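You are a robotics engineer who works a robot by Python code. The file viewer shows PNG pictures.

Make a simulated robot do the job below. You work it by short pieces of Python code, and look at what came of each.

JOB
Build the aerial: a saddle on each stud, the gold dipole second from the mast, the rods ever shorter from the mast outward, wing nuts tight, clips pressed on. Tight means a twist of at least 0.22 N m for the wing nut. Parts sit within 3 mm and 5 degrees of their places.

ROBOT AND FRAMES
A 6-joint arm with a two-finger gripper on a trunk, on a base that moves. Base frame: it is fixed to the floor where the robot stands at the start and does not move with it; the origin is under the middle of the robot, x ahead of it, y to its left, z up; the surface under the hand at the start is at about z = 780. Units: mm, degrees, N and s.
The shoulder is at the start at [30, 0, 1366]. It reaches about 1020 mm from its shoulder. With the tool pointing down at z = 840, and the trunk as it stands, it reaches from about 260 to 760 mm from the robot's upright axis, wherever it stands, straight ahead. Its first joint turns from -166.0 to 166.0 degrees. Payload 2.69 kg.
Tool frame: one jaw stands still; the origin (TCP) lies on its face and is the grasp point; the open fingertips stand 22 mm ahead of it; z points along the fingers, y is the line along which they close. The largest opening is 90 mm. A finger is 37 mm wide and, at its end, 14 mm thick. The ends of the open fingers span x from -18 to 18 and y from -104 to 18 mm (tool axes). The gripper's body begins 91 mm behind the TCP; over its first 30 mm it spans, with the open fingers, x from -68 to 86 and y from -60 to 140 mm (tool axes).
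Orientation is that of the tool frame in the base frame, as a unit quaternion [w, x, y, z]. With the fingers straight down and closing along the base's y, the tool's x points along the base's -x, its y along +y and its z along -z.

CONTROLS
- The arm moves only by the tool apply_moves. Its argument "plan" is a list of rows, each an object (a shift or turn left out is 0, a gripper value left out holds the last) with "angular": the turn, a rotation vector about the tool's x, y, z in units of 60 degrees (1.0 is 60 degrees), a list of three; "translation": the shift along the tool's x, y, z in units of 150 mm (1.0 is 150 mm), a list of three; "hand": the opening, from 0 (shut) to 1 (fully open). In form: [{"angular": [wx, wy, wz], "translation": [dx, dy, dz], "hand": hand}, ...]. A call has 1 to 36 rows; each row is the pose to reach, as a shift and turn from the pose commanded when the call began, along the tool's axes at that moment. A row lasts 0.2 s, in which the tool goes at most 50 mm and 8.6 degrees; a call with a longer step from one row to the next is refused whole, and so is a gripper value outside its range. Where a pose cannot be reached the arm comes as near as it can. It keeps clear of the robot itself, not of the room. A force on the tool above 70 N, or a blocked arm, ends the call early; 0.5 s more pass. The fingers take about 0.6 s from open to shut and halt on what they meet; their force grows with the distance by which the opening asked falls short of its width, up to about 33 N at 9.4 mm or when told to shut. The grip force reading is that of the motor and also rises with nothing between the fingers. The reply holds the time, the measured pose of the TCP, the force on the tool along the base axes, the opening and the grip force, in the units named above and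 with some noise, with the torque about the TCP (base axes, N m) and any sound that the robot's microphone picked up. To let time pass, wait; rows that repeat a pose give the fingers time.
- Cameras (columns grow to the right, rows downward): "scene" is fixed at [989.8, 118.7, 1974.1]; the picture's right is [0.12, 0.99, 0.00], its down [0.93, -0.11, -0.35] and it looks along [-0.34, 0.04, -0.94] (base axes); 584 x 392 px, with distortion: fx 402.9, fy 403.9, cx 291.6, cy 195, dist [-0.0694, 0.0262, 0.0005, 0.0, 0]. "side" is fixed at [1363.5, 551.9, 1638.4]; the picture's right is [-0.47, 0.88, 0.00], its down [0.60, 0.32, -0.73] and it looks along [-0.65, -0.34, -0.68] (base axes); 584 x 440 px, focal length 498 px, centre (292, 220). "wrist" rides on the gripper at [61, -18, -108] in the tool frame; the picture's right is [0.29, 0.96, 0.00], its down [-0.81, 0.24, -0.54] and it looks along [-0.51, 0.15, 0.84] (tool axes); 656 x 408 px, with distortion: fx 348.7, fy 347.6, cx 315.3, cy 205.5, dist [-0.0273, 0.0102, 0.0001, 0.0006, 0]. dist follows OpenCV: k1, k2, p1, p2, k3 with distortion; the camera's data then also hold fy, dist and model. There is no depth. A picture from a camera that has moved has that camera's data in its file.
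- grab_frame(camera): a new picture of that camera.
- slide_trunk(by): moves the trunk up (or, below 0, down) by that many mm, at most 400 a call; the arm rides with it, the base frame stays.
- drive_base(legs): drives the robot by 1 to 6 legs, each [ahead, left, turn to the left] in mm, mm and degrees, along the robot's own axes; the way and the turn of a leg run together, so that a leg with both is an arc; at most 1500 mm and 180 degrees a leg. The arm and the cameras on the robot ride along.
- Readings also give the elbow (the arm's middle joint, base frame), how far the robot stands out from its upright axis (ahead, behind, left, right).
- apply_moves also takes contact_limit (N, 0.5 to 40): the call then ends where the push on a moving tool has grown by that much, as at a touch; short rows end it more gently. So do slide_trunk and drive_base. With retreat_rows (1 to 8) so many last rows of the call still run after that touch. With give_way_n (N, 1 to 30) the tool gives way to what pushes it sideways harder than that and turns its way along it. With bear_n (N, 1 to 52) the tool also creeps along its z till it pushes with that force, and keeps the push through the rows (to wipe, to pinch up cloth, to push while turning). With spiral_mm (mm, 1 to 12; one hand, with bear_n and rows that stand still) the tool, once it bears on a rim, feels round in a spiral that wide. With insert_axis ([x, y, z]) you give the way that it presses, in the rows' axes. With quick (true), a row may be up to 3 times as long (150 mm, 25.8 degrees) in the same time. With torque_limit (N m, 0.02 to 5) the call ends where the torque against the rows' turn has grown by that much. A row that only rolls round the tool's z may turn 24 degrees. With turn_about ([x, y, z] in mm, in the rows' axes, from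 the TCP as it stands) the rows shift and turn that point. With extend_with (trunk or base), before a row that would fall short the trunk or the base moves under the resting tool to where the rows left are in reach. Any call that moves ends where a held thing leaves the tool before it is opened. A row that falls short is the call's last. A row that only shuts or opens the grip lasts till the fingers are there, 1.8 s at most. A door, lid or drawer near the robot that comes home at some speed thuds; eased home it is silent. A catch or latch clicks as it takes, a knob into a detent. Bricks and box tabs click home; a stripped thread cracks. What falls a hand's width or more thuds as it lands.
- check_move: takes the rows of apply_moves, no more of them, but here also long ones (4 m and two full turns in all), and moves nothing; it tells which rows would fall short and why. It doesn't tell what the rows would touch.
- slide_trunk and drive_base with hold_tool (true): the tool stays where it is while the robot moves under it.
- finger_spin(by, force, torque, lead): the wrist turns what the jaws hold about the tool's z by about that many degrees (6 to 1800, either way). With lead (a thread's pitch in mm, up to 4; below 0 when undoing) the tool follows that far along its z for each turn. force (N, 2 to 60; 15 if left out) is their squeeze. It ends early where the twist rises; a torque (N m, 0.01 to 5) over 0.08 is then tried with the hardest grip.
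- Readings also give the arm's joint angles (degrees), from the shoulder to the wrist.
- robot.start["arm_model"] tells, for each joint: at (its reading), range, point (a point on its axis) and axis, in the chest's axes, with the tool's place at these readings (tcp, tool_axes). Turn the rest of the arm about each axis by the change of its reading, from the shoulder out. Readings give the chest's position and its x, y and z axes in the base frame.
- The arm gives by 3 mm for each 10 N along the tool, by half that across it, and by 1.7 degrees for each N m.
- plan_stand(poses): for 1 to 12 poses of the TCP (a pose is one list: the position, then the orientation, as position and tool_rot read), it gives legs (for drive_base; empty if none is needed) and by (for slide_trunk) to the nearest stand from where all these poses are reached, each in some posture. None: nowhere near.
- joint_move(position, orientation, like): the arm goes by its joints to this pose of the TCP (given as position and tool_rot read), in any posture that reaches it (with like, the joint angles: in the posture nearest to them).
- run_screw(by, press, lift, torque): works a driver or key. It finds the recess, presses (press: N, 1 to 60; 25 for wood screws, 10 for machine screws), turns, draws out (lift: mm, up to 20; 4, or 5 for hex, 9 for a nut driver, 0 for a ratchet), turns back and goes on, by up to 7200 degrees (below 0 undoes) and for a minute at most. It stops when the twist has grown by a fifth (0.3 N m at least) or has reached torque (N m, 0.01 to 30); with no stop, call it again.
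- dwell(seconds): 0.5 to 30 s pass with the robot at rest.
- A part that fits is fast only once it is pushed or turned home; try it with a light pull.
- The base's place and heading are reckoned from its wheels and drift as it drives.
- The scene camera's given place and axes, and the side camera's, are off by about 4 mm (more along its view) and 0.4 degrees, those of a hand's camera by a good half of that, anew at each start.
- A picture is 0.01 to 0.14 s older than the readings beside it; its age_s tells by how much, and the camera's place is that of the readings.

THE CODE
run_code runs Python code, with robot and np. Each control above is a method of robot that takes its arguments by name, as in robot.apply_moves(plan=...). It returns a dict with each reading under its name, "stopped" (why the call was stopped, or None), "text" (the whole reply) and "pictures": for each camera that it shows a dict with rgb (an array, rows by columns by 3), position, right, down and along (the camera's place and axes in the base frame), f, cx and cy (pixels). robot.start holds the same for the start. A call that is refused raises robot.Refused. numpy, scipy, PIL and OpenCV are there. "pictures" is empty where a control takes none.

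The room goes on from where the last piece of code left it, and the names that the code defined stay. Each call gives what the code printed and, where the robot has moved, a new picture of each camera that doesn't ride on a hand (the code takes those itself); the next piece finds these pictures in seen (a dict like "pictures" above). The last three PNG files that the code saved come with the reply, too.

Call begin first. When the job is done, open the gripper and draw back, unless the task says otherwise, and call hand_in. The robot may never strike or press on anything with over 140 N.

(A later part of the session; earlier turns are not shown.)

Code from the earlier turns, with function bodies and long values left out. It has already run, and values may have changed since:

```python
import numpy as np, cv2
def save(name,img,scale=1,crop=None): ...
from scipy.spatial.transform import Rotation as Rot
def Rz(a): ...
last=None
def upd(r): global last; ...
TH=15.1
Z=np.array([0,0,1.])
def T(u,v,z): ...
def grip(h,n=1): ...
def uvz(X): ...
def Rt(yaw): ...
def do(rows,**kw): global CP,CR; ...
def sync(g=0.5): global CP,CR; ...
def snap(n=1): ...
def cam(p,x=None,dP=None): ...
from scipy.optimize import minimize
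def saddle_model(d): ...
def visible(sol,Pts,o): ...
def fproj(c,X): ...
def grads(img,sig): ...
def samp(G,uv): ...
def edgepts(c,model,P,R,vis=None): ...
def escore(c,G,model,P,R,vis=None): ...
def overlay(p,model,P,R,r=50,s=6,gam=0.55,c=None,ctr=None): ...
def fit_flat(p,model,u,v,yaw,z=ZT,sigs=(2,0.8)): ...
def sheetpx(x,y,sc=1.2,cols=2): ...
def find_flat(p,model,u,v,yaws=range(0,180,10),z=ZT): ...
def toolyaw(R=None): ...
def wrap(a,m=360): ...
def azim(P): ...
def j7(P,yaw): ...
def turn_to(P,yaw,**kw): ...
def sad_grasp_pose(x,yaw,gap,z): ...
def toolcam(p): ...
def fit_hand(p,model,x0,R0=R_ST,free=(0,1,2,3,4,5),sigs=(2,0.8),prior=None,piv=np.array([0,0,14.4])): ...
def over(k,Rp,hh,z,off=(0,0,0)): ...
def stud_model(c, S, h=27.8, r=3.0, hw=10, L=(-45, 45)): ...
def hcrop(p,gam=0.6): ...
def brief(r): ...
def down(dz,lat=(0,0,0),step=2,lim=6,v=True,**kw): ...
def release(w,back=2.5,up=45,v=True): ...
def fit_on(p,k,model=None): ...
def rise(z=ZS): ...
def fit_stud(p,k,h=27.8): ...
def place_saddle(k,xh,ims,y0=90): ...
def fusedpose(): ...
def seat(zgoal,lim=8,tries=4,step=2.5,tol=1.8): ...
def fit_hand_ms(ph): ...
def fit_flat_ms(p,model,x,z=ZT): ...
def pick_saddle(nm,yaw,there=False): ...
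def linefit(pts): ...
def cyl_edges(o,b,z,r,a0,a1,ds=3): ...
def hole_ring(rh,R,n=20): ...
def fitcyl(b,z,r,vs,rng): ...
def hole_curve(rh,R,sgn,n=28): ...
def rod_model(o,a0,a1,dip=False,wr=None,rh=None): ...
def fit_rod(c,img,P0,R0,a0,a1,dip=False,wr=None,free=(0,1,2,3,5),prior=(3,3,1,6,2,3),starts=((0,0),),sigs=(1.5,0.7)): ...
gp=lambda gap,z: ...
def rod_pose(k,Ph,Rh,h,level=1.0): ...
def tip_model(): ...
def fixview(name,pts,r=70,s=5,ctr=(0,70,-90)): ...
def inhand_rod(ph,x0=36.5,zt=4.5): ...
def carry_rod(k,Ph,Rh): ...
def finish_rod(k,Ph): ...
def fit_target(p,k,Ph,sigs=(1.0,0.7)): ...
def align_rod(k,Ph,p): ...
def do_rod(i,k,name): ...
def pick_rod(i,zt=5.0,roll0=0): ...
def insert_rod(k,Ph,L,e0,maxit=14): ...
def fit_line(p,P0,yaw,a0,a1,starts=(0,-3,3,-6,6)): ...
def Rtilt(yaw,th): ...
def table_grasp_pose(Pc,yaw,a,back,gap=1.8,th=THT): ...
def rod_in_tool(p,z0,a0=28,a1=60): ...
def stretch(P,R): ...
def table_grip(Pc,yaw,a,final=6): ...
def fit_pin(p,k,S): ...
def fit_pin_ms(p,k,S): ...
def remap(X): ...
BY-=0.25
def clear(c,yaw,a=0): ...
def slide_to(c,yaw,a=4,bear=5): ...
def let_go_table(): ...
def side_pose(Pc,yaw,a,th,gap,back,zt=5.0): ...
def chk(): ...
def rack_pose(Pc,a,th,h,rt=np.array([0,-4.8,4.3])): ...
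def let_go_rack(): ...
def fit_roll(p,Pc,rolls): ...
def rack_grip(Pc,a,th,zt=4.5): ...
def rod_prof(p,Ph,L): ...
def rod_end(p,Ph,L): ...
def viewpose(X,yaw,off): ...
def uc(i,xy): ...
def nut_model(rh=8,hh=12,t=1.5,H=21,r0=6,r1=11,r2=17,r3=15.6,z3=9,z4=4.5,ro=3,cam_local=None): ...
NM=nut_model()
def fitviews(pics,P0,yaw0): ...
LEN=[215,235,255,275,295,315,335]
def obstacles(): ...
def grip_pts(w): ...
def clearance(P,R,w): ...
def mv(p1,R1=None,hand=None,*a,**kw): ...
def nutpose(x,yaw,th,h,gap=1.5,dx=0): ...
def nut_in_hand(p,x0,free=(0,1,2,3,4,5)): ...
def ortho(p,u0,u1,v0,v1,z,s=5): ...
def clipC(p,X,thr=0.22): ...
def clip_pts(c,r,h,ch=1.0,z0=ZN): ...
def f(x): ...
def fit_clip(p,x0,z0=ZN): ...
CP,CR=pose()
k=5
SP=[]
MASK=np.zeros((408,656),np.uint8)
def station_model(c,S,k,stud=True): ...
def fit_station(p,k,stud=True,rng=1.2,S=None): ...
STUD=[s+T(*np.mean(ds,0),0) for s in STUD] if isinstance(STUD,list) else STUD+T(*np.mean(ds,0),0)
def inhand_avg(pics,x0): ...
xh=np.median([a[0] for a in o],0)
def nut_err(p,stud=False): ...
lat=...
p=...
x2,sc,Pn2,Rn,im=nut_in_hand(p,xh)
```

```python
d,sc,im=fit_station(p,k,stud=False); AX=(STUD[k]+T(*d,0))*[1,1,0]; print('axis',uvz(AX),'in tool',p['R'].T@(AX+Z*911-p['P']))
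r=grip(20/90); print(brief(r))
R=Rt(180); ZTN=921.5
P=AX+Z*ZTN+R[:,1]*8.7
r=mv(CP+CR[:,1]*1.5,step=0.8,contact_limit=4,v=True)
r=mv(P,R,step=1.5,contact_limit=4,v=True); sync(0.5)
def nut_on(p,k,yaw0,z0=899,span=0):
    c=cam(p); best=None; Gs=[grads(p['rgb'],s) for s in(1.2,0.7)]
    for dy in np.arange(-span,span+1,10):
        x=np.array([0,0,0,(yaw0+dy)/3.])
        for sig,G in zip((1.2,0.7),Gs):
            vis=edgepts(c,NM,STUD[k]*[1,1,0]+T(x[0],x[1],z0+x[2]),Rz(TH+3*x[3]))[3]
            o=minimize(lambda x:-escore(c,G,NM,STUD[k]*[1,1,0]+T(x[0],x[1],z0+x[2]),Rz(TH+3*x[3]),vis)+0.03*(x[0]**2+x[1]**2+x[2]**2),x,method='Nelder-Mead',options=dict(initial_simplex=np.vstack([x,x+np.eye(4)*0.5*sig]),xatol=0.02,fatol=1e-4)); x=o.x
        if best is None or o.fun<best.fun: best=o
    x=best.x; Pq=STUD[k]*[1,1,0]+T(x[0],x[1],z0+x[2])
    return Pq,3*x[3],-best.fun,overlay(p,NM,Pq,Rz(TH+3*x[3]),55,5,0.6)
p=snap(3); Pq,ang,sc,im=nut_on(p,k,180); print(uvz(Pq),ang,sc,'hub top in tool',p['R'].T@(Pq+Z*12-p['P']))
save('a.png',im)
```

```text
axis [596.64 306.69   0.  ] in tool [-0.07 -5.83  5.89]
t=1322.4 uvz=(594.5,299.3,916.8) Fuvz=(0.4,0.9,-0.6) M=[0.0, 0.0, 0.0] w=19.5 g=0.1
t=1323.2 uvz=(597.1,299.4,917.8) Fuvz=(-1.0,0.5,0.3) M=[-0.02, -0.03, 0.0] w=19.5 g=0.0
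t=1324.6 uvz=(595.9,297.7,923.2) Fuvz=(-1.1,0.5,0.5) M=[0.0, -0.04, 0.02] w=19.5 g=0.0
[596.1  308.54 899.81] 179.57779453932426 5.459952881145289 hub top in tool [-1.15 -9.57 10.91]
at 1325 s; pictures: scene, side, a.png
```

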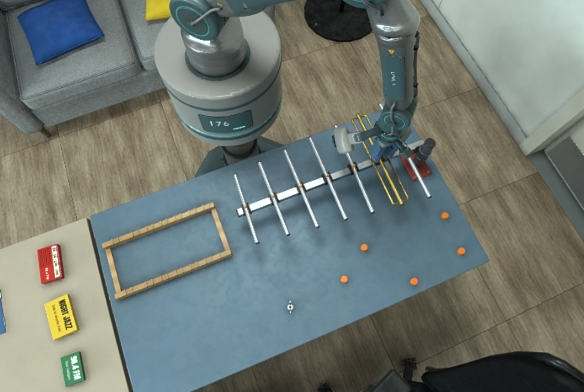

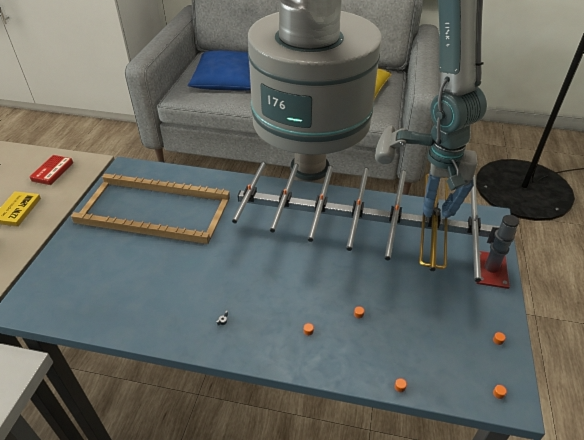

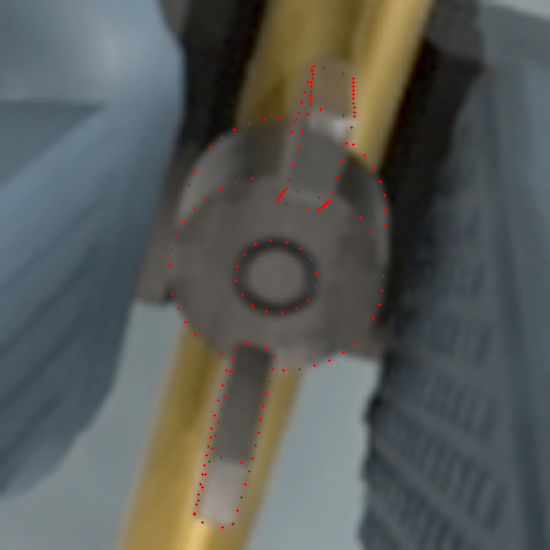

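```python
def roll(by,r_ax=7.8,step=5,tl=0.1,dz=0,**kw):
    """clockwise (from above) for by>0, about the axis at tool (0,-r_ax)"""
    n=int(np.ceil(abs(by)/step)); A=np.array([0,-r_ax,0]); rows=[]
    for i in range(1,n+1):
        a=by*i/n; t=A-Rz(a)@A+[0,0,dz*i/n]
        rows.append({'translation':[float(x) for x in t/150],'angular':[0,0,float(a/60)]})
    if tl: kw['torque_limit']=tl
    return do(rows+[rows[-1]],**kw)
def axis_torque(r_ax=7.8,n=1):
    Ms=[];Fs=[]
    for i in range(n):
        r=upd(robot.dwell(seconds=0.5)); Ms.append(r['moment']); Fs.append(r['mean force'])
    M=np.mean(Ms,0);F=np.mean(Fs,0); return M[2]+np.cross(CR[:,1]*r_ax/1000,F)[2],CR.T@F
def centre(p,Pq,r_ax=8.0,g=0.8,z=None):
    e=(Pq+p['R'][:,1]*r_ax-p['P'])*[1,1,0]*g
    if z is not None: e=e+Z*(z-p['P'][2])*g
    if np.linalg.norm(e)>0.5: return mv(CP+e,step=1,contact_limit=6)
centre(p,Pq,8.2,z=922)
r=grip(13/90); print(brief(r),axis_torque(n=2))
ims=[]; ang_prev=ang
for i in range(3):
    r=roll(60); M,Ft=axis_torque(); p=snap(2); Pq,ang,sc,im=nut_on(p,k,toolyaw()+10,span=10); ims.append(im)
    print(f"yaw {toolyaw():.1f} nut {ang:.1f} z {Pq[2]:.1f} M {M:.3f} Ftool {Ft} hub in tool {p['R'].T@(Pq+Z*12-p['P'])} w {last['width']} g {last['grasp_force']}",r['stopped'],[l for l in r['text'].split('\n') if 'sound' in l])
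    if r['stopped']: break
save('a.png',np.hstack(ims))
```

```text
t=1326.8 uvz=(595.4,298.6,924.9) Fuvz=(-0.2,-0.1,5.0) M=[0.12, 0.07, -0.03] w=11.8 g=0.1 (np.float64(0.002178803917440943), array([-0.35,  1.02, -6.98]))
yaw 119.9 nut 129.2 z 899.9 M -0.023 Ftool [-0.38 -0.09 -6.01] hub in tool [-0.62 -7.66 12.57] w 12.1 g 0.0 None []
yaw 59.9 nut 73.9 z 899.8 M 0.029 Ftool [-1.44  0.46 -2.92] hub in tool [-0.9  -7.39 11.89] w 12.8 g 0.0 None []
yaw -0.1 nut 14.8 z 899.0 M 0.036 Ftool [ 0.82  2.11 -2.97] hub in tool [-1.19 -7.1  11.71] w 12.5 g 0.1 None []
at 1340 s; pictures: scene, side, a.png
```

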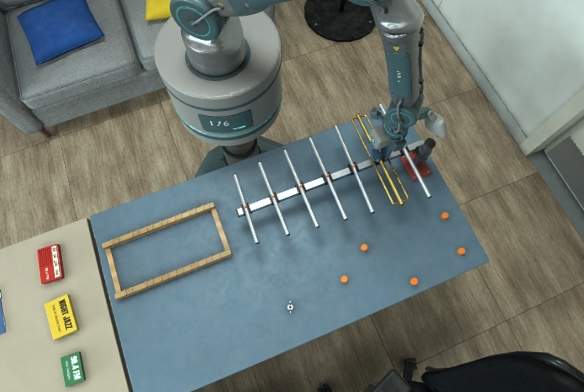

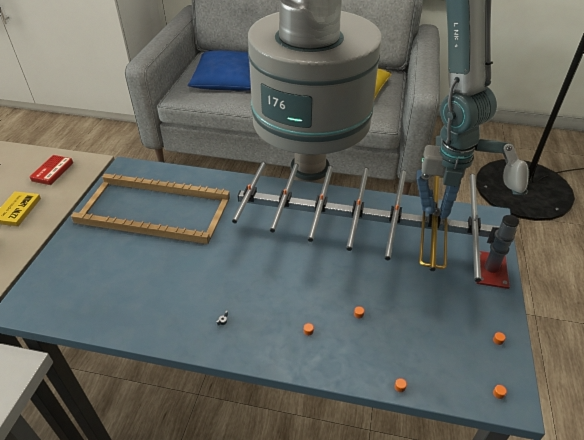

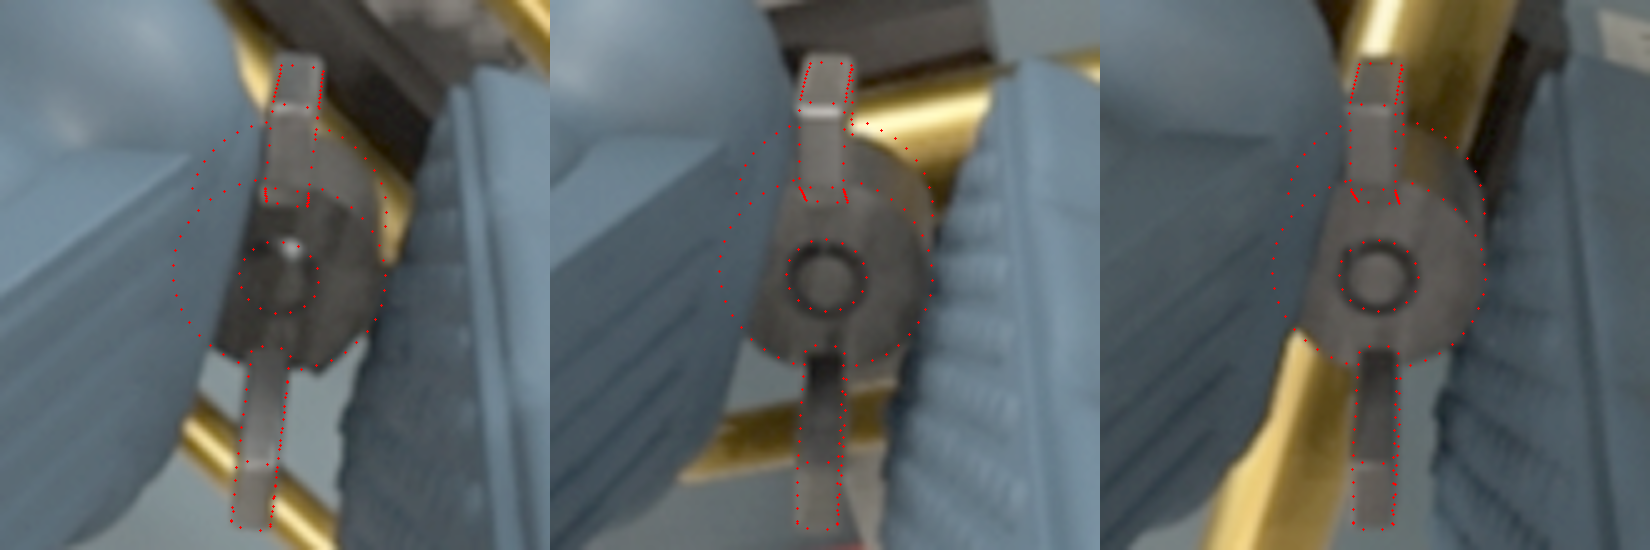

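```python
def status(r,span=10,lag=14):
    M,Ft=axis_torque(); p=snap(2); Pq,ang,sc,im=nut_on(p,k,toolyaw()+lag,span=span)
    print(f"yaw {toolyaw():.1f} nut {ang:.1f} z {Pq[2]:.1f} M {M:.3f} Ftool {Ft} hub in tool {p['R'].T@(Pq+Z*12-p['P'])} w {last['width']} g {last['grasp_force']}",(r['stopped'] or '')[:70],[l for l in r['text'].split('\n') if 'sound' in l])
    return p,Pq,ang,im,M
ims=[]
for by in(55,55):
    r=roll(by); p,Pq,ang,im,M=status(r); ims.append(im)
    if r['stopped']: break
print(last['joint angles'])
save('a.png',np.hstack(ims))
```

```text
yaw -55.1 nut -38.3 z 899.6 M 0.049 Ftool [ 2.49  2.17 -2.66] hub in tool [-0.08 -7.2  11.66] w 12.8 g 1.0  []
yaw -110.1 nut -89.4 z 898.9 M 0.010 Ftool [ 2.59  1.22 -0.74] hub in tool [ 0.98 -7.15 11.08] w 13.5 g 3.3  []
[-60.5, 52.8, 0.0, 109.4, -0.9, 17.4, 155.5]
at 1347 s; pictures: scene, side, a.png
```

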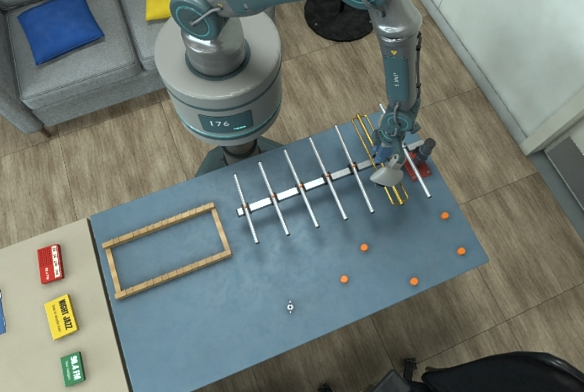

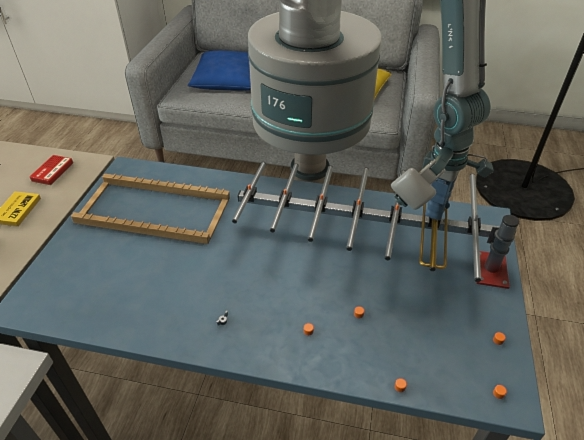

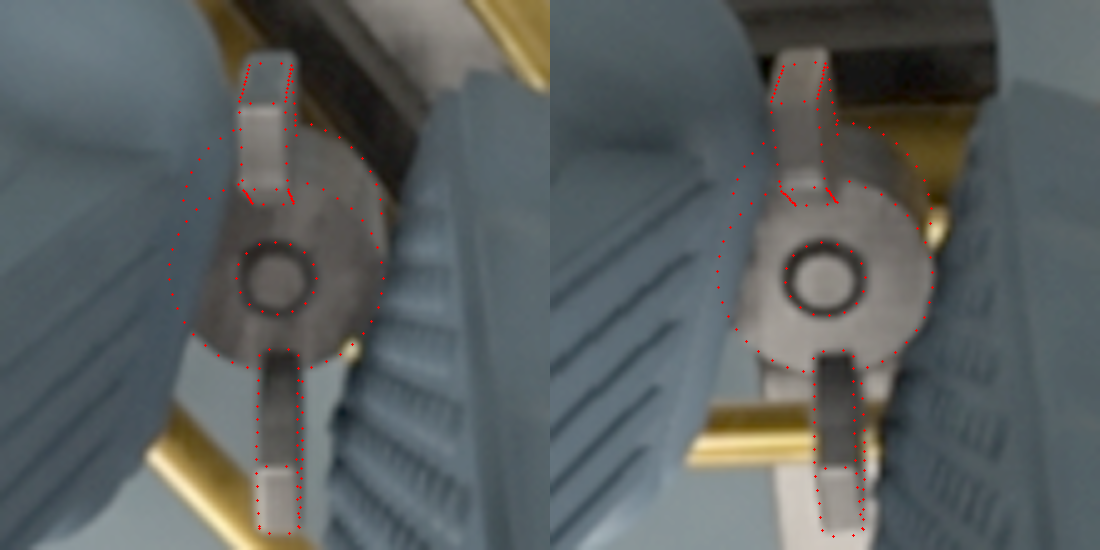

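```python
def pure_roll(by,step=20):
    n=int(np.ceil(abs(by)/step)); rows=[{'angular':[0,0,float(by*i/n/60)]} for i in range(1,n+1)]
    return do(rows+[rows[-1]])
def lift_off(k,ang):
    r=roll(-max(min(wrap(ang-toolyaw()),25),1),tl=0)
    r=grip(20.5/90); r=mv(CP+CR[:,1]*1.0,step=1,contact_limit=6)
    r=mv(CP*[1,1,0]+Z*952,step=5,contact_limit=6)
    if r['stopped']: raise RuntimeError('stopped on the way up')
    sync(0.7)
def engage(k,yaw,z0,zt=922,wc=14.3):
    R=Rt(yaw); A=STUD[k]*[1,1,0]
    turn_to(A+R[:,1]*9.5+Z*952,yaw)
    p=snap(2); Pq,ang,sc,im=nut_on(p,k,yaw,z0=z0,span=10); print('above: nut',uvz(Pq),round(ang,1),round(sc,2))
    if abs(ang-yaw)>14: raise RuntimeError('angle?')
    r=mv(CP*[1,1,0]+(Pq+R[:,1]*9.7-p['P'])*[1,1,0]*0.6+Z*(zt+0.3),step=4,contact_limit=4)
    if r['stopped'] and fusedpose()[0][2]>zt+3: raise RuntimeError('blocked')
    p=snap(2); Pq,ang,sc,im=nut_on(p,k,ang,z0=z0)
    centre(p,Pq,8.0,z=zt); r=grip(wc/90)
    return ang
lift_off(k,ang)
ang=engage(k,ang+180,899)
ims=[]
for by in(70,65,65):
    r=roll(by); p,Pq,ang,im,M=status(r,lag=20); ims.append(im)
    if r['stopped']: break
save('a.png',np.hstack(ims))
```

```text
above: nut [596.81 308.55 899.55] 91.7 5.76
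yaw 20.6 nut 42.9 z 898.9 M 0.002 Ftool [ 0.26 -0.8   0.14] hub in tool [-1.21 -7.26 11.34] w 14.6 g 1.5  []
yaw -44.4 nut -22.2 z 898.6 M 0.008 Ftool [1.   4.6  1.99] hub in tool [-1.46 -7.09 11.61] w 14.6 g 0.9  []
yaw -109.4 nut -88.3 z 899.3 M 0.059 Ftool [1.19 4.7  1.87] hub in tool [-0.07 -7.16 10.45] w 14.3 g 0.2  []
at 1376 s; pictures: scene, side, a.png
```

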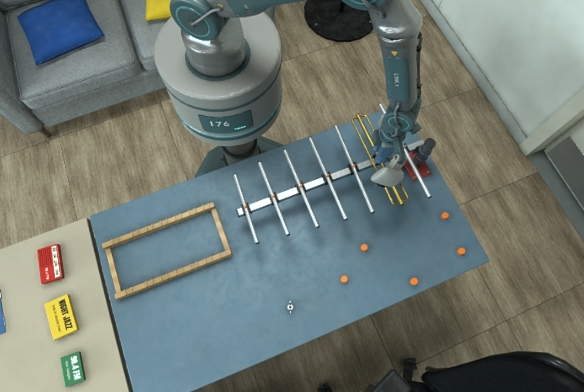

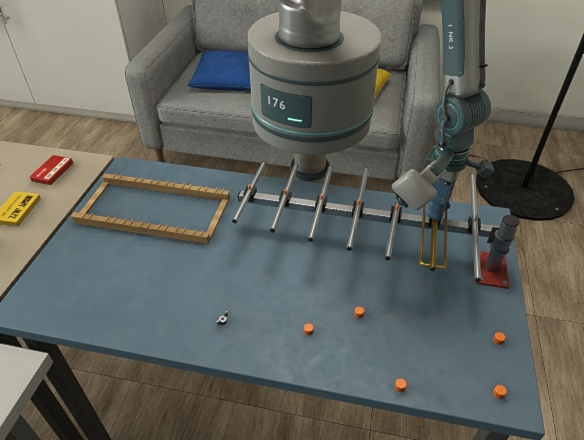

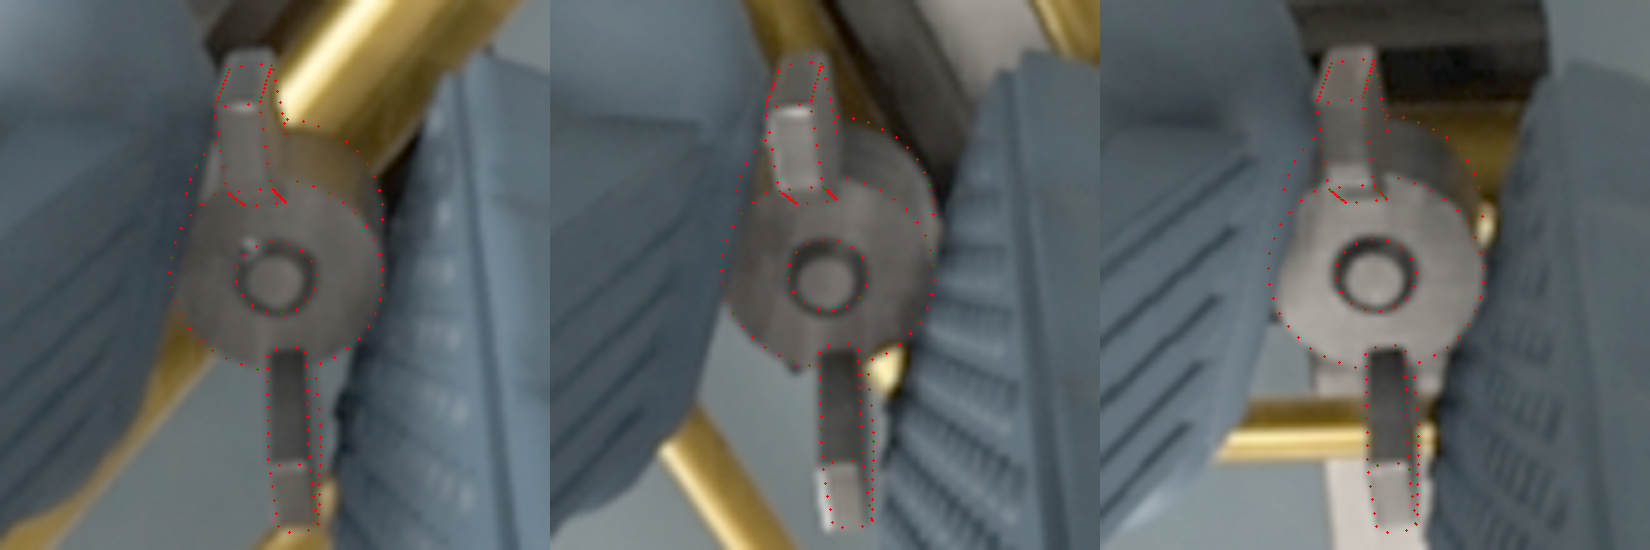

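```python
def strokes(k,n,ang,yend=-110,z0=898.5):
    ims=[]; stopped=False
    for s in range(n):
        lift_off(k,ang)
        ang=engage(k,ang+180,z0)
        tot=toolyaw()-yend if toolyaw()>yend else toolyaw()+360-yend
        for j in range(3):
            r=roll(tot/3,r_ax=8.1); p,Pq,ang,im,M=status(r,lag=20)
            if r['stopped'] or M>0.12: stopped=True; break
        ims.append(im)
        if stopped: break
    return ang,stopped,ims
ang,stopped,ims=strokes(k,3,ang)
save('a.png',np.hstack(ims))
```

```text
above: nut [596.44 308.5  899.13] 92.1 5.65
yaw 24.5 nut 44.4 z 898.8 M 0.043 Ftool [-0.87 -1.49 -1.22] hub in tool [-0.87 -7.49 11.61] w 13.9 g 0.9  []
yaw -42.7 nut -21.0 z 898.3 M 0.015 Ftool [-1.98 -0.04 -0.96] hub in tool [-1.13 -7.27 11.73] w 14.5 g 1.8  []
yaw -110.0 nut -88.9 z 899.0 M 0.012 Ftool [-1.06  4.29 -0.61] hub in tool [-0.02 -7.14 12.03] w 14.0 g 1.7  []
above: nut [596.44 307.66 898.66] 91.8 5.77
yaw 24.2 nut 43.9 z 898.9 M 0.010 Ftool [-1.28 -1.12 -0.29] hub in tool [-0.67 -7.55 12.01] w 14.3 g 1.5  []
yaw -42.9 nut -21.5 z 898.3 M 0.015 Ftool [-0.63  2.6  -0.79] hub in tool [-0.79 -7.1  12.52] w 14.3 g 1.3  []
yaw -110.0 nut -88.6 z 898.6 M 0.037 Ftool [-1.71  1.54  1.56] hub in tool [ 0.39 -7.33 11.71] w 14.3 g 1.8  []
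above: nut [595.84 308.12 898.68] 91.8 5.83
yaw 24.4 nut 45.0 z 898.0 M 0.012 Ftool [ 0.29  3.13 -0.54] hub in tool [-1.29 -7.18 12.07] w 14.3 g 2.0  []
yaw -42.8 nut -19.9 z 898.1 M 0.040 Ftool [ 0.04  2.62 -1.09] hub in tool [ 0.72 -7.1  12.43] w 14.0 g 0.6  []
yaw -110.0 nut -88.5 z 898.5 M 0.039 Ftool [ 1.11  0.59 -0.69] hub in tool [ 2.16 -7.44 12.05] w 14.0 g 0.4  []
at 1460 s; pictures: scene, side, a.png
```

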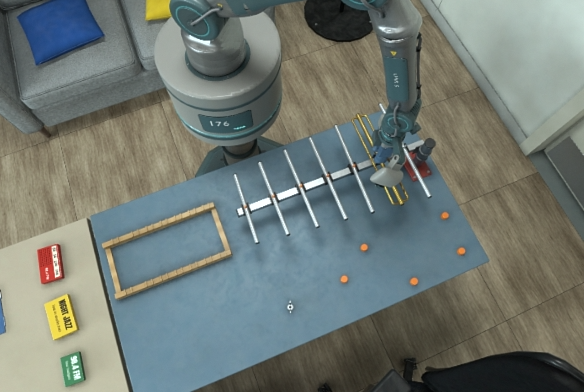

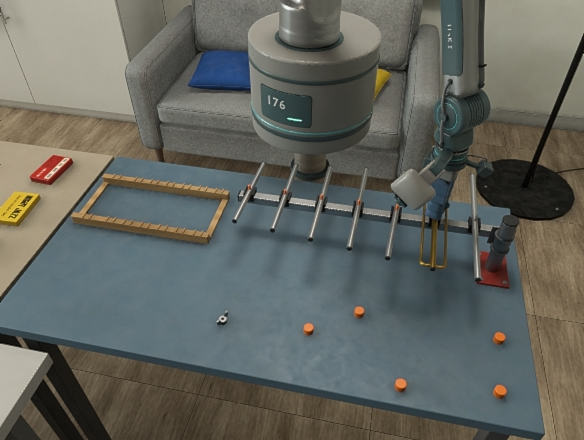

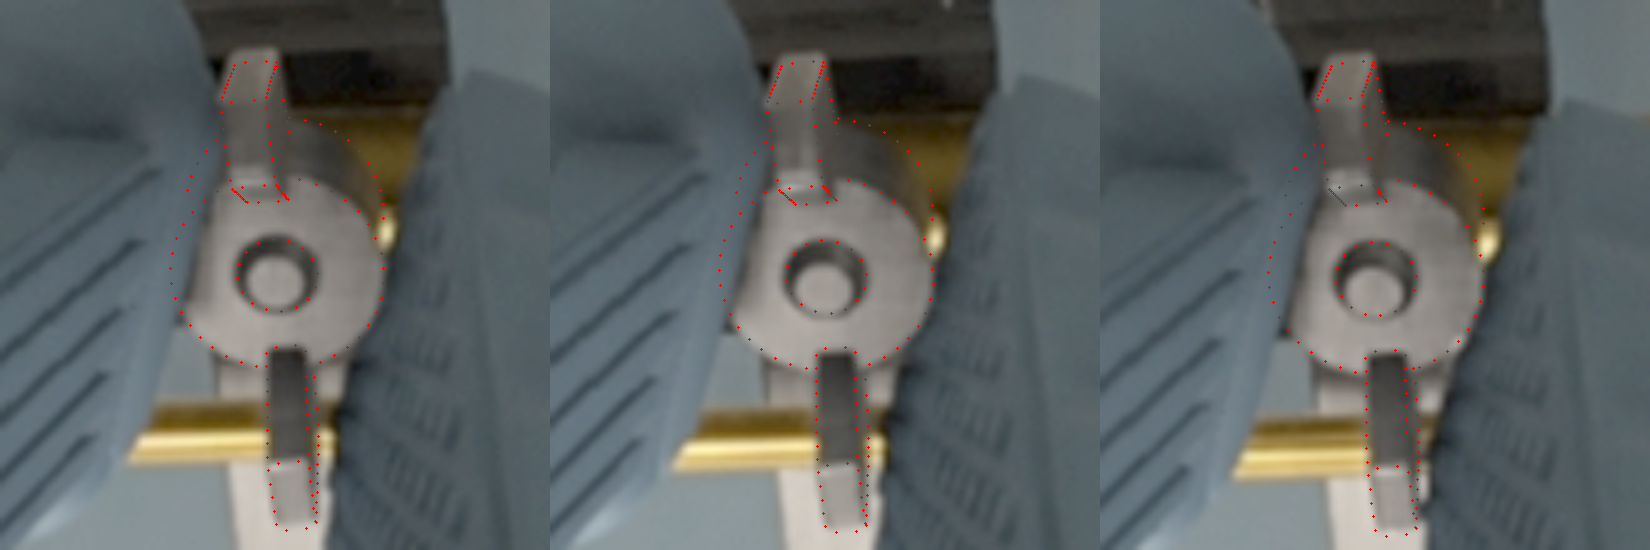

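```python
ang,stopped,ims=strokes(k,3,ang,z0=897.5); print(stopped)
save('a.png',np.hstack(ims))
```

```text
above: nut [596.25 308.43 897.96] 93.2 5.83
yaw 24.2 nut 41.5 z 898.3 M 0.029 Ftool [-1.45 -1.63 -0.15] hub in tool [-0.64 -8.26 11.72] w 14.5 g 1.6  []
yaw -42.9 nut -23.0 z 898.1 M 0.042 Ftool [-0.96 -1.07 -0.81] hub in tool [-1.53 -7.26 12.16] w 14.5 g 1.0  []
yaw -110.0 nut -89.2 z 898.5 M 0.011 Ftool [1.38 4.45 1.75] hub in tool [ 0.12 -7.2  11.94] w 14.1 g 1.4  []
above: nut [595.46 307.69 897.69] 91.4 5.75
yaw 23.9 nut 45.9 z 898.6 M 0.040 Ftool [ 0.06 -1.93 -0.61] hub in tool [ 0.3  -5.98 10.2 ] w 14.5 g 2.2  []
yaw -43.0 nut -21.5 z 897.9 M 0.020 Ftool [ 0.05  3.3  -0.85] hub in tool [-0.37 -7.14 12.5 ] w 14.5 g 1.1  []
yaw -110.0 nut -89.1 z 898.2 M 0.061 Ftool [1.38 2.39 0.84] hub in tool [ 0.82 -7.33 11.33] w 14.5 g 1.4  []
above: nut [597.16 307.99 897.31] 91.4 5.96
yaw 24.0 nut 46.9 z 897.6 M 0.029 Ftool [-0.19 -2.65 -0.5 ] hub in tool [ 0.44 -7.51 11.35] w 14.7 g 2.7  []
yaw -27.6 nut -3.9 z 897.3 M 0.031 Ftool [-1.19 -0.9  -1.05] hub in tool [ 0.19 -7.37 12.66] w 14.7 g 3.1 stopped in row 12: the torque grew by the amount asked; the commanded  []
True
at 1542 s; pictures: scene, side, a.png
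```

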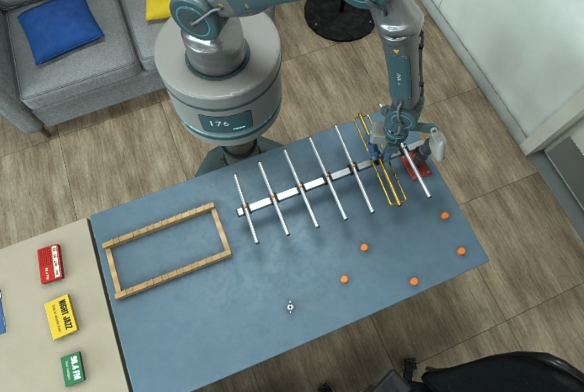

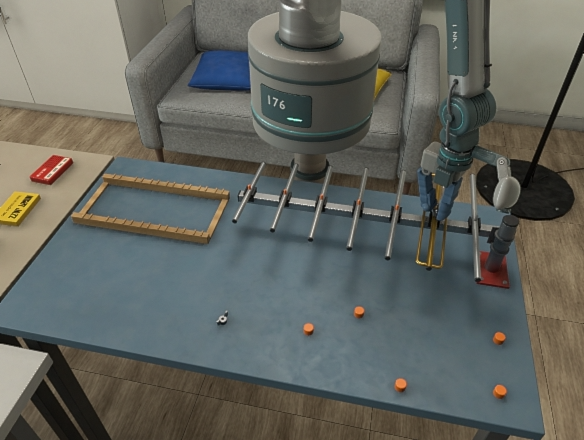

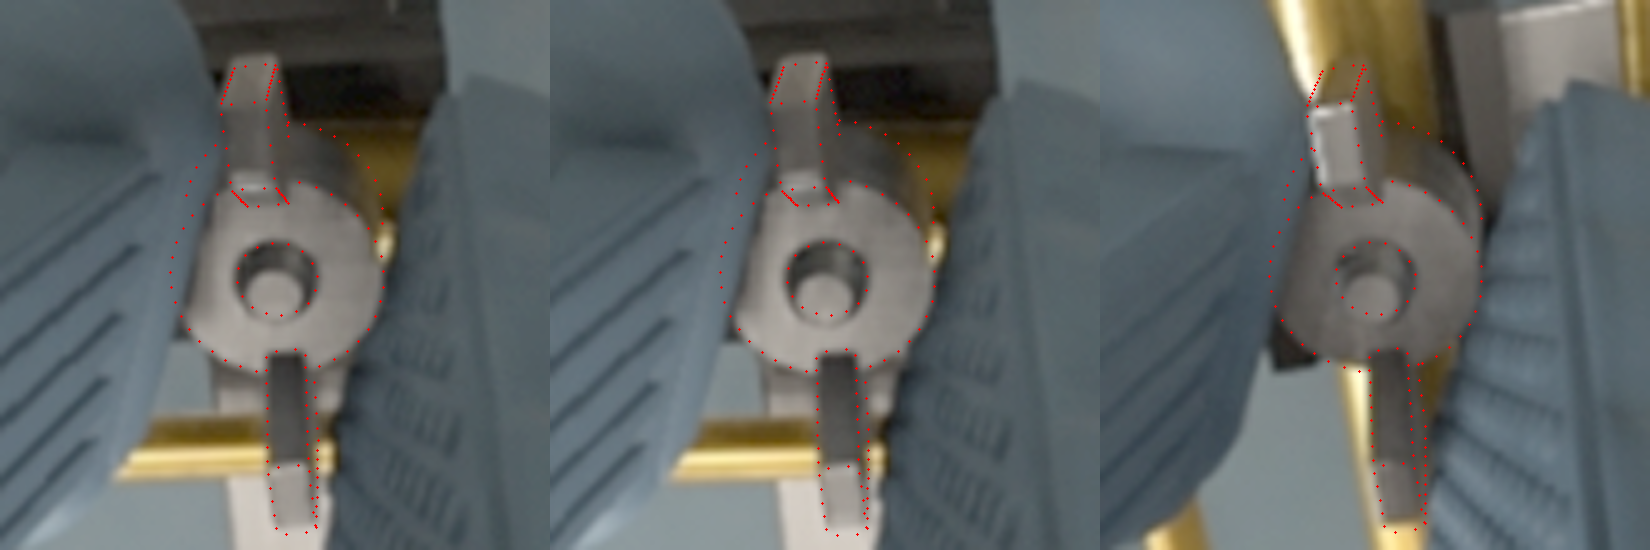

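```python
def tighten(target=0.31,maxit=14,step=4):
    for i in range(maxit):
        r=roll(step,r_ax=8.1,step=2,tl=0); snd=[l for l in r['text'].split('\n') if 'sound' in l]
        M,Ft=axis_torque(n=3)
        print(f"yaw {toolyaw():.1f} M {M:.3f} Ftool {Ft} w {last['width']} g {last['grasp_force']}",snd,r['stopped'])
        if M>target or snd or r['stopped']: break
        if M>target-0.08: step=2.5
    return M
M=tighten(target=0.2,maxit=8)
p=snap(2); Pq,ang,sc,im=nut_on(p,k,toolyaw()+26,z0=897,span=10); print(ang,uvz(Pq))
save('a.png',im); save('b.png',p['rgb'])
```

```text
yaw -31.6 M 0.055 Ftool [-0.68 -2.06  0.2 ] w 14.8 g 4.0 [] None
yaw -35.6 M 0.088 Ftool [-2.41 -1.27 -0.74] w 14.6 g 2.7 [] None
yaw -39.6 M 0.093 Ftool [-2.59 -0.88 -0.77] w 15.3 g 3.3 [] None
yaw -43.6 M 0.076 Ftool [-1.79 -0.04  1.8 ] w 14.9 g 4.0 [] None
yaw -47.6 M 0.094 Ftool [-1.25 -2.49 -1.3 ] w 14.8 g 3.6 [] None
yaw -51.6 M 0.079 Ftool [-3.55 -3.35 -1.59] w 14.4 g 3.2 [] None
yaw -55.6 M 0.100 Ftool [-2.07 -0.82 -0.85] w 15.1 g 4.2 [] None
yaw -59.6 M 0.141 Ftool [-2.   -0.96 -0.95] w 14.9 g 3.6 [] None
-34.74579212728706 [596.15 308.74 896.74]
at 1561 s; pictures: scene, side, a.png, b.png
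```

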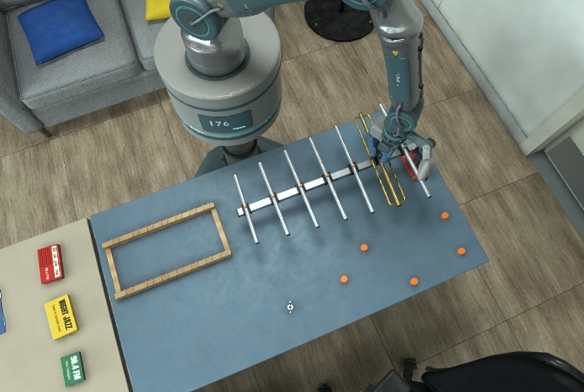

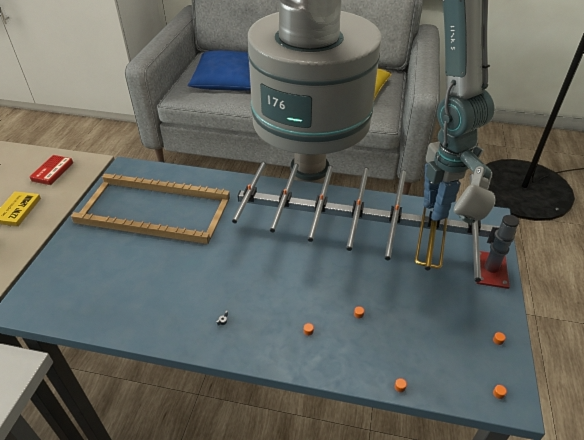

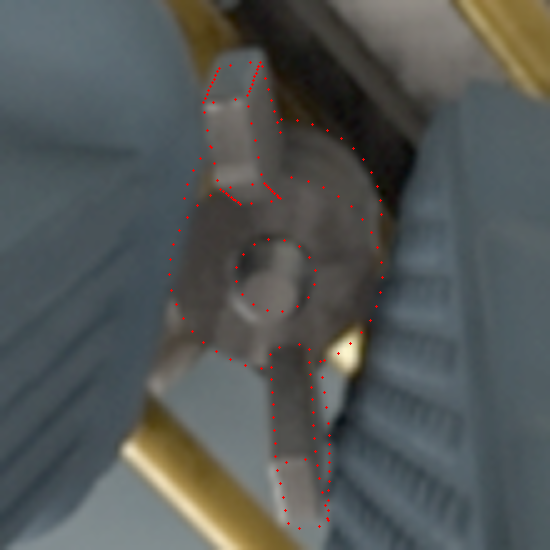

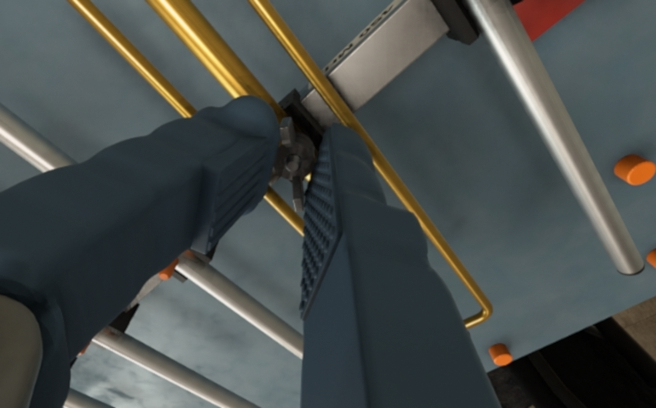

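```python
def rod_model(c,S,ang,k,tilt=0):
    Rb=Rz(TH+BY+ang)@Rot.from_rotvec([0,tilt,0],degrees=True).as_matrix(); o=Rb.T@(c['position']-S)
    L=LEN[k]/2-8
    E=[cyl_edges(o,0,0,5.9,a0,a1,3) for a0,a1 in((-L,-20),(20,L))]
    if k==5: E+=[cyl_edges(o,b,0,DR,-L+15,L-15,3) for b in(DB,-DB)]
    return np.vstack(E),Rb
DB,DR=24,3
def rod_angle(p,k,rng=8):
    c=cam(p); S0=STUD[k]+Z*10.4; G=grads(p['rgb'],1.0)
    def sc(x,ret=False):
        S=S0+T(0,x[1],0); E,Rb=rod_model(c,S,x[0],k)
        X=S+E[:,:3]@Rb.T; uv=fproj(c,X); ok=(uv[:,0]>3)&(uv[:,0]<652)&(uv[:,1]>3)&(uv[:,1]<404)&((X-c['position'])@c['along']>30)
        ok[ok]&=MASK[uv[ok,1].astype(int),uv[ok,0].astype(int)]==0
        if ret: return uv[ok]
        return escore(c,G,([],E[ok]),S,Rb,np.ones(ok.sum(),bool))
    g=[(sc((a,b)),a,b) for a in np.arange(-rng,rng+.1,0.5) for b in(-1.5,-.75,0,.75,1.5)]; _,a,b=max(g)
    o=minimize(lambda x:-sc(x),[a,b],method='Nelder-Mead',options=dict(initial_simplex=[[a,b],[a+.3,b],[a,b+.3]],xatol=0.02,fatol=1e-4))
    im=p['rgb'].copy()
    for q in sc(o.x,True): im[int(round(q[1])),int(round(q[0]))]=(255,0,0)
    return o.x,-o.fun,im
for q in SP: print('before',rod_angle(q,5)[:2])
x,sc,im=rod_angle(p,5); print('now',x,sc); save('a.png',im,2)
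```

```text
before (array([-1.51,  0.44]), np.float64(6.447861179807349))
before (array([-1.02,  0.1 ]), np.float64(6.057985599742051))
before (array([-1.6 , -0.53]), np.float64(6.095178585994396))
now [-5.15 -0.36] 5.899103551544519
at 1561 s; pictures: a.png
```

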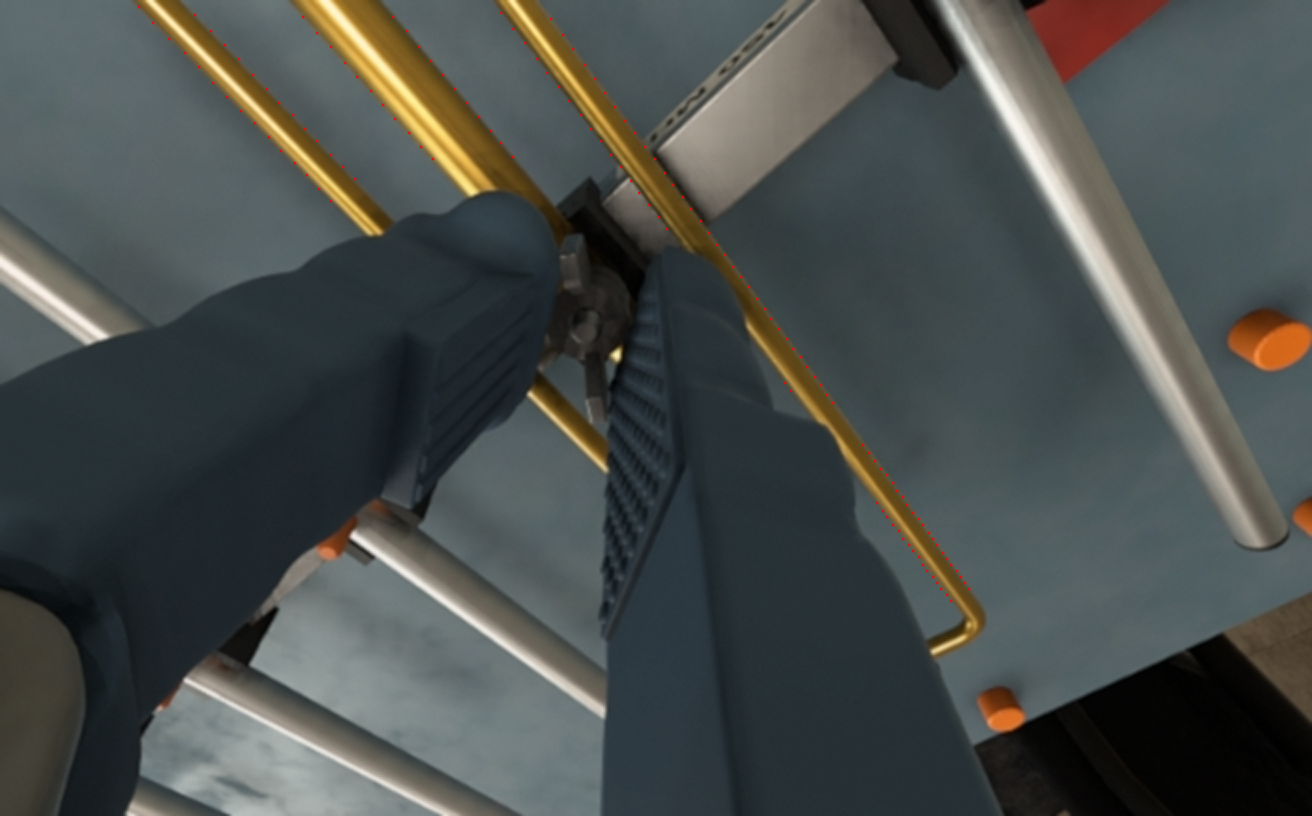

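```python
for j in range(3):
    M=tighten(target=0.31,maxit=4)
    p=snap(2); Pq,ang,sc,im=nut_on(p,k,toolyaw()+28,z0=897,span=10); x,sc,im2=rod_angle(p,5); print('nut',round(ang,1),uvz(Pq),'dipole',x)
    if M>0.31 or x[0]<-6.5: break
save('a.png',im); print(last['joint angles'])
```

```text
yaw -63.6 M 0.095 Ftool [-2.29 -0.77 -0.15] w 15.3 g 4.3 [] None
yaw -67.6 M 0.112 Ftool [-3.16 -0.72 -0.25] w 15.5 g 4.9 [] None
yaw -71.6 M 0.133 Ftool [-3.06 -0.27 -0.08] w 15.2 g 5.4 [] None
yaw -75.6 M 0.149 Ftool [-3.14 -0.61 -0.59] w 15.1 g 5.6 [] None
nut -50.9 [597.55 308.09 896.62] dipole [-5.33 -0.53]
yaw -79.6 M 0.163 Ftool [-3.48 -1.01 -0.75] w 15.0 g 5.4 [] None
yaw -83.6 M 0.121 Ftool [-3.26 -0.26  0.08] w 15.9 g 5.8 [] None
yaw -87.6 M 0.146 Ftool [-3.11 -0.54 -0.73] w 15.6 g 5.2 [] None
yaw -91.6 M 0.156 Ftool [-4.39 -0.89 -0.89] w 14.8 g 5.1 [] None
nut -66.7 [597.32 308.56 896.82] dipole [-5.47 -0.12]
yaw -95.6 M 0.168 Ftool [-2.   -2.02 -0.88] w 15.5 g 6.2 [] None
yaw -99.6 M 0.156 Ftool [-5.23  0.1  -1.06] w 15.4 g 5.8 [] None
yaw -103.6 M 0.177 Ftool [-2.14 -0.26 -1.04] w 15.7 g 6.0 [] None
yaw -107.6 M 0.180 Ftool [-2.09 -2.51 -1.48] w 15.8 g 7.0 [] None
nut -80.6 [597.36 308.49 896.37] dipole [-5.9  -0.28]
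[-60.0, 53.0, 0.0, 108.9, 1.6, 17.8, 149.9]
at 1589 s; pictures: scene, side, a.png
```

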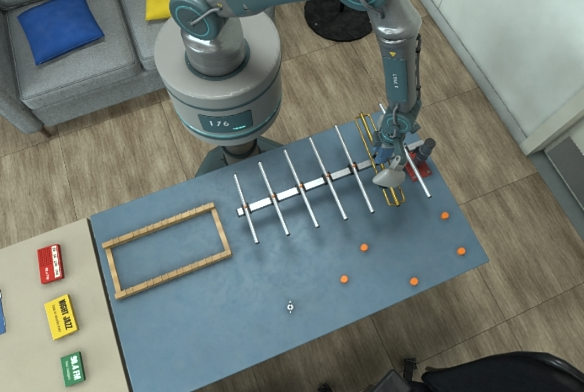

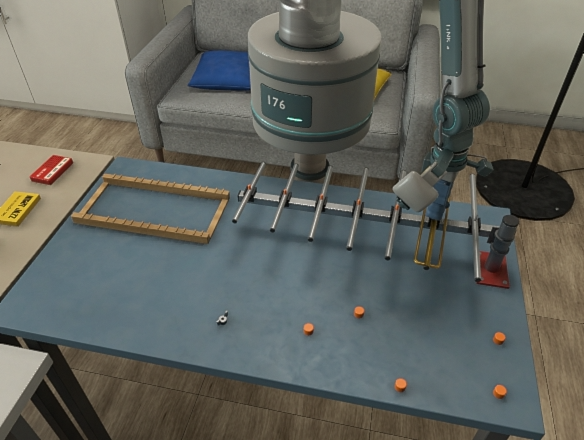

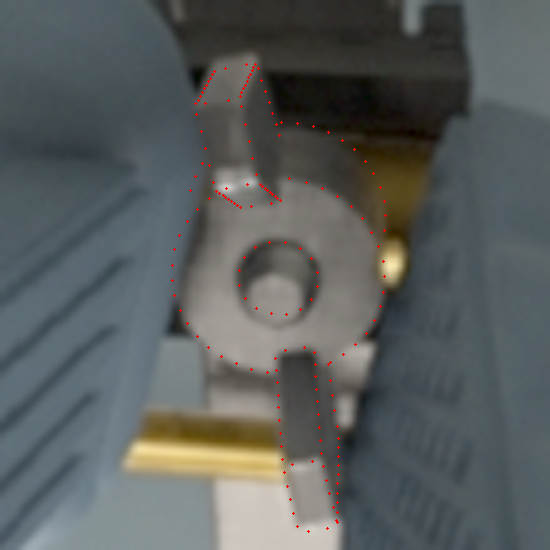

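```python
lift_off(k,ang)
p=snap(2); print('dipole at rest',rod_angle(p,5)[:2]); save('b.png',p['rgb'])
ang=engage(k,ang+180,896.5)
r=roll(20,r_ax=8.1,step=4,tl=0); print(axis_torque(n=2))
for j in range(3):
    M=tighten(target=0.30,maxit=4,step=7)
    p=snap(2); Pq,ang,sc,im=nut_on(p,k,toolyaw()+28,z0=896.5,span=10); x,sc,im2=rod_angle(p,5,10); print('nut',round(ang,1),uvz(Pq),'dipole',x)
    if M>0.30 or x[0]<-7.5: break
save('a.png',im); print(last['joint angles'])
```

```text
dipole at rest (array([-5.5 ,  0.32]), np.float64(6.519079627872741))
above: nut [596.3  308.4  896.81] 99.6 6.01
(np.float64(0.03334756977472006), array([-0.85, -1.72, -0.71]))
yaw 72.6 M 0.134 Ftool [-1.19 -1.14 -1.1 ] w 15.5 g 4.6 [] None
yaw 65.6 M 0.172 Ftool [-2.33  1.87 -1.24] w 15.8 g 5.8 [] None
yaw 58.6 M 0.196 Ftool [-4.36  0.59 -0.53] w 16.5 g 7.3 [] None
yaw 51.6 M 0.213 Ftool [-4.33  0.54 -0.69] w 16.4 g 7.2 [] None
nut 79.2 [596.44 308.52 897.  ] dipole [-6.22  0.1 ]
yaw 44.6 M 0.239 Ftool [-5.67  2.37 -0.44] w 16.3 g 7.0 [] None
yaw 42.1 M 0.201 Ftool [-4.53  1.34 -0.18] w 16.6 g 7.1 [] None
yaw 39.6 M 0.218 Ftool [-4.08  1.42 -0.94] w 16.4 g 7.2 [] None
yaw 37.1 M 0.211 Ftool [-4.2   1.35 -0.81] w 16.3 g 7.4 [] None
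nut 65.0 [595.64 309.02 896.77] dipole [-6.42  0.26]
yaw 30.1 M 0.218 Ftool [-6.21  2.43 -0.18] w 16.5 g 7.9 [] None
yaw 23.1 M 0.278 Ftool [-5.75  4.34 -0.11] w 16.8 g 8.3 [] None
yaw 20.6 M 0.242 Ftool [-4.9   3.88 -0.26] w 16.7 g 8.4 [] None
yaw 18.1 M 0.255 Ftool [-4.08  3.16 -0.23] w 16.8 g 8.0 [] None
nut 46.7 [596.31 307.67 896.95] dipole [-6.63 -0.89]
[-62.1, 53.1, 0.0, 108.8, -0.2, 17.6, 28.1]
at 1637 s; pictures: scene, side, b.png, a.png
```

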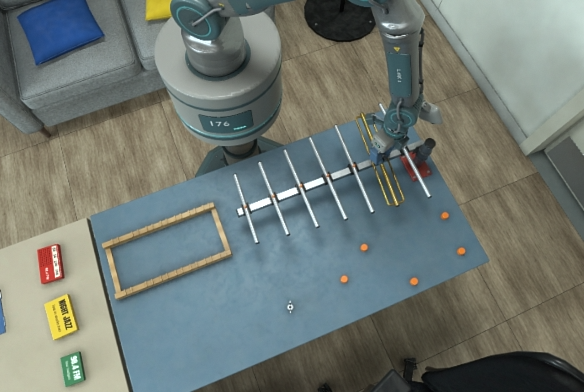

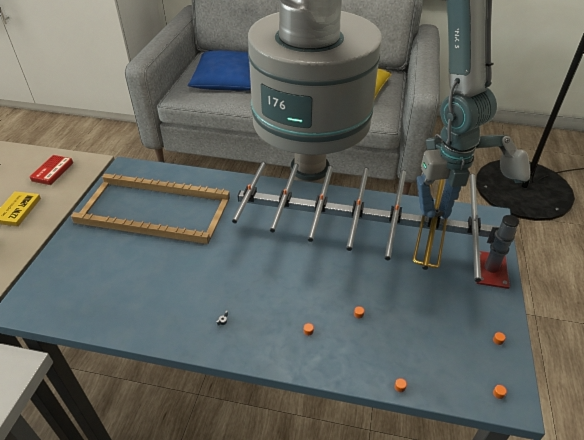

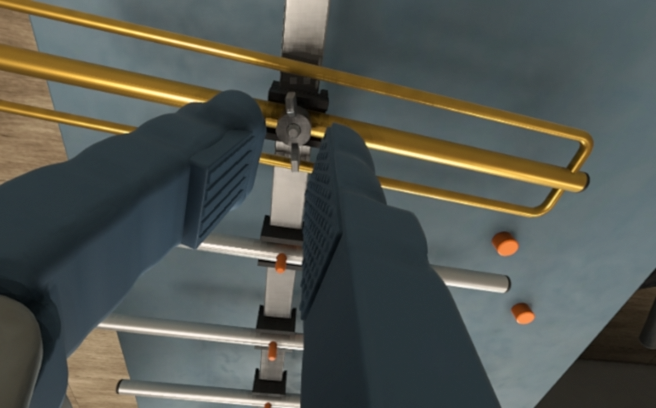

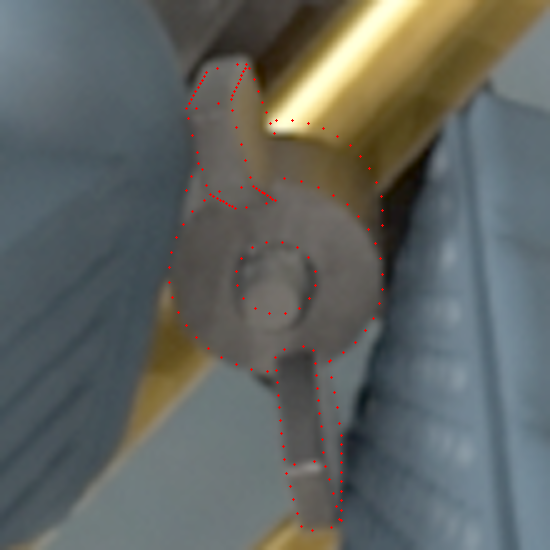

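```python
for j in range(3):
    Ms=[]
    for i in range(3):
        r=roll(8,r_ax=8.1,step=2.5,tl=0); snd=[l for l in r['text'].split('\n') if 'sound' in l]
        M,Ft=axis_torque(n=4); Ms.append(M); print(f"yaw {toolyaw():.1f} M {M:.3f} Ftool {Ft} w {last['width']} g {last['grasp_force']}",snd,r['stopped'])
        if M>0.335 or snd: break
    p=snap(2); Pq,ang,sc,im=nut_on(p,k,toolyaw()+30,z0=896.5,span=10); x,sc,im2=rod_angle(p,5,10); print('nut',round(ang,1),uvz(Pq),'dipole',x)
    if M>0.335 or x[0]<-8 or snd: break
save('a.png',im); print(last['joint angles'])
```

```text
yaw 10.1 M 0.280 Ftool [-3.79  3.7  -0.35] w 16.7 g 7.5 [] None
yaw 2.1 M 0.335 Ftool [-4.43  3.07 -0.33] w 17.2 g 9.5 [] None
nut 32.7 [596.64 309.07 896.  ] dipole [-7.06  0.3 ]
[-62.0, 53.2, 0.0, 108.4, -0.5, 17.8, 44.1]
at 1644 s; pictures: scene, side, a.png
```

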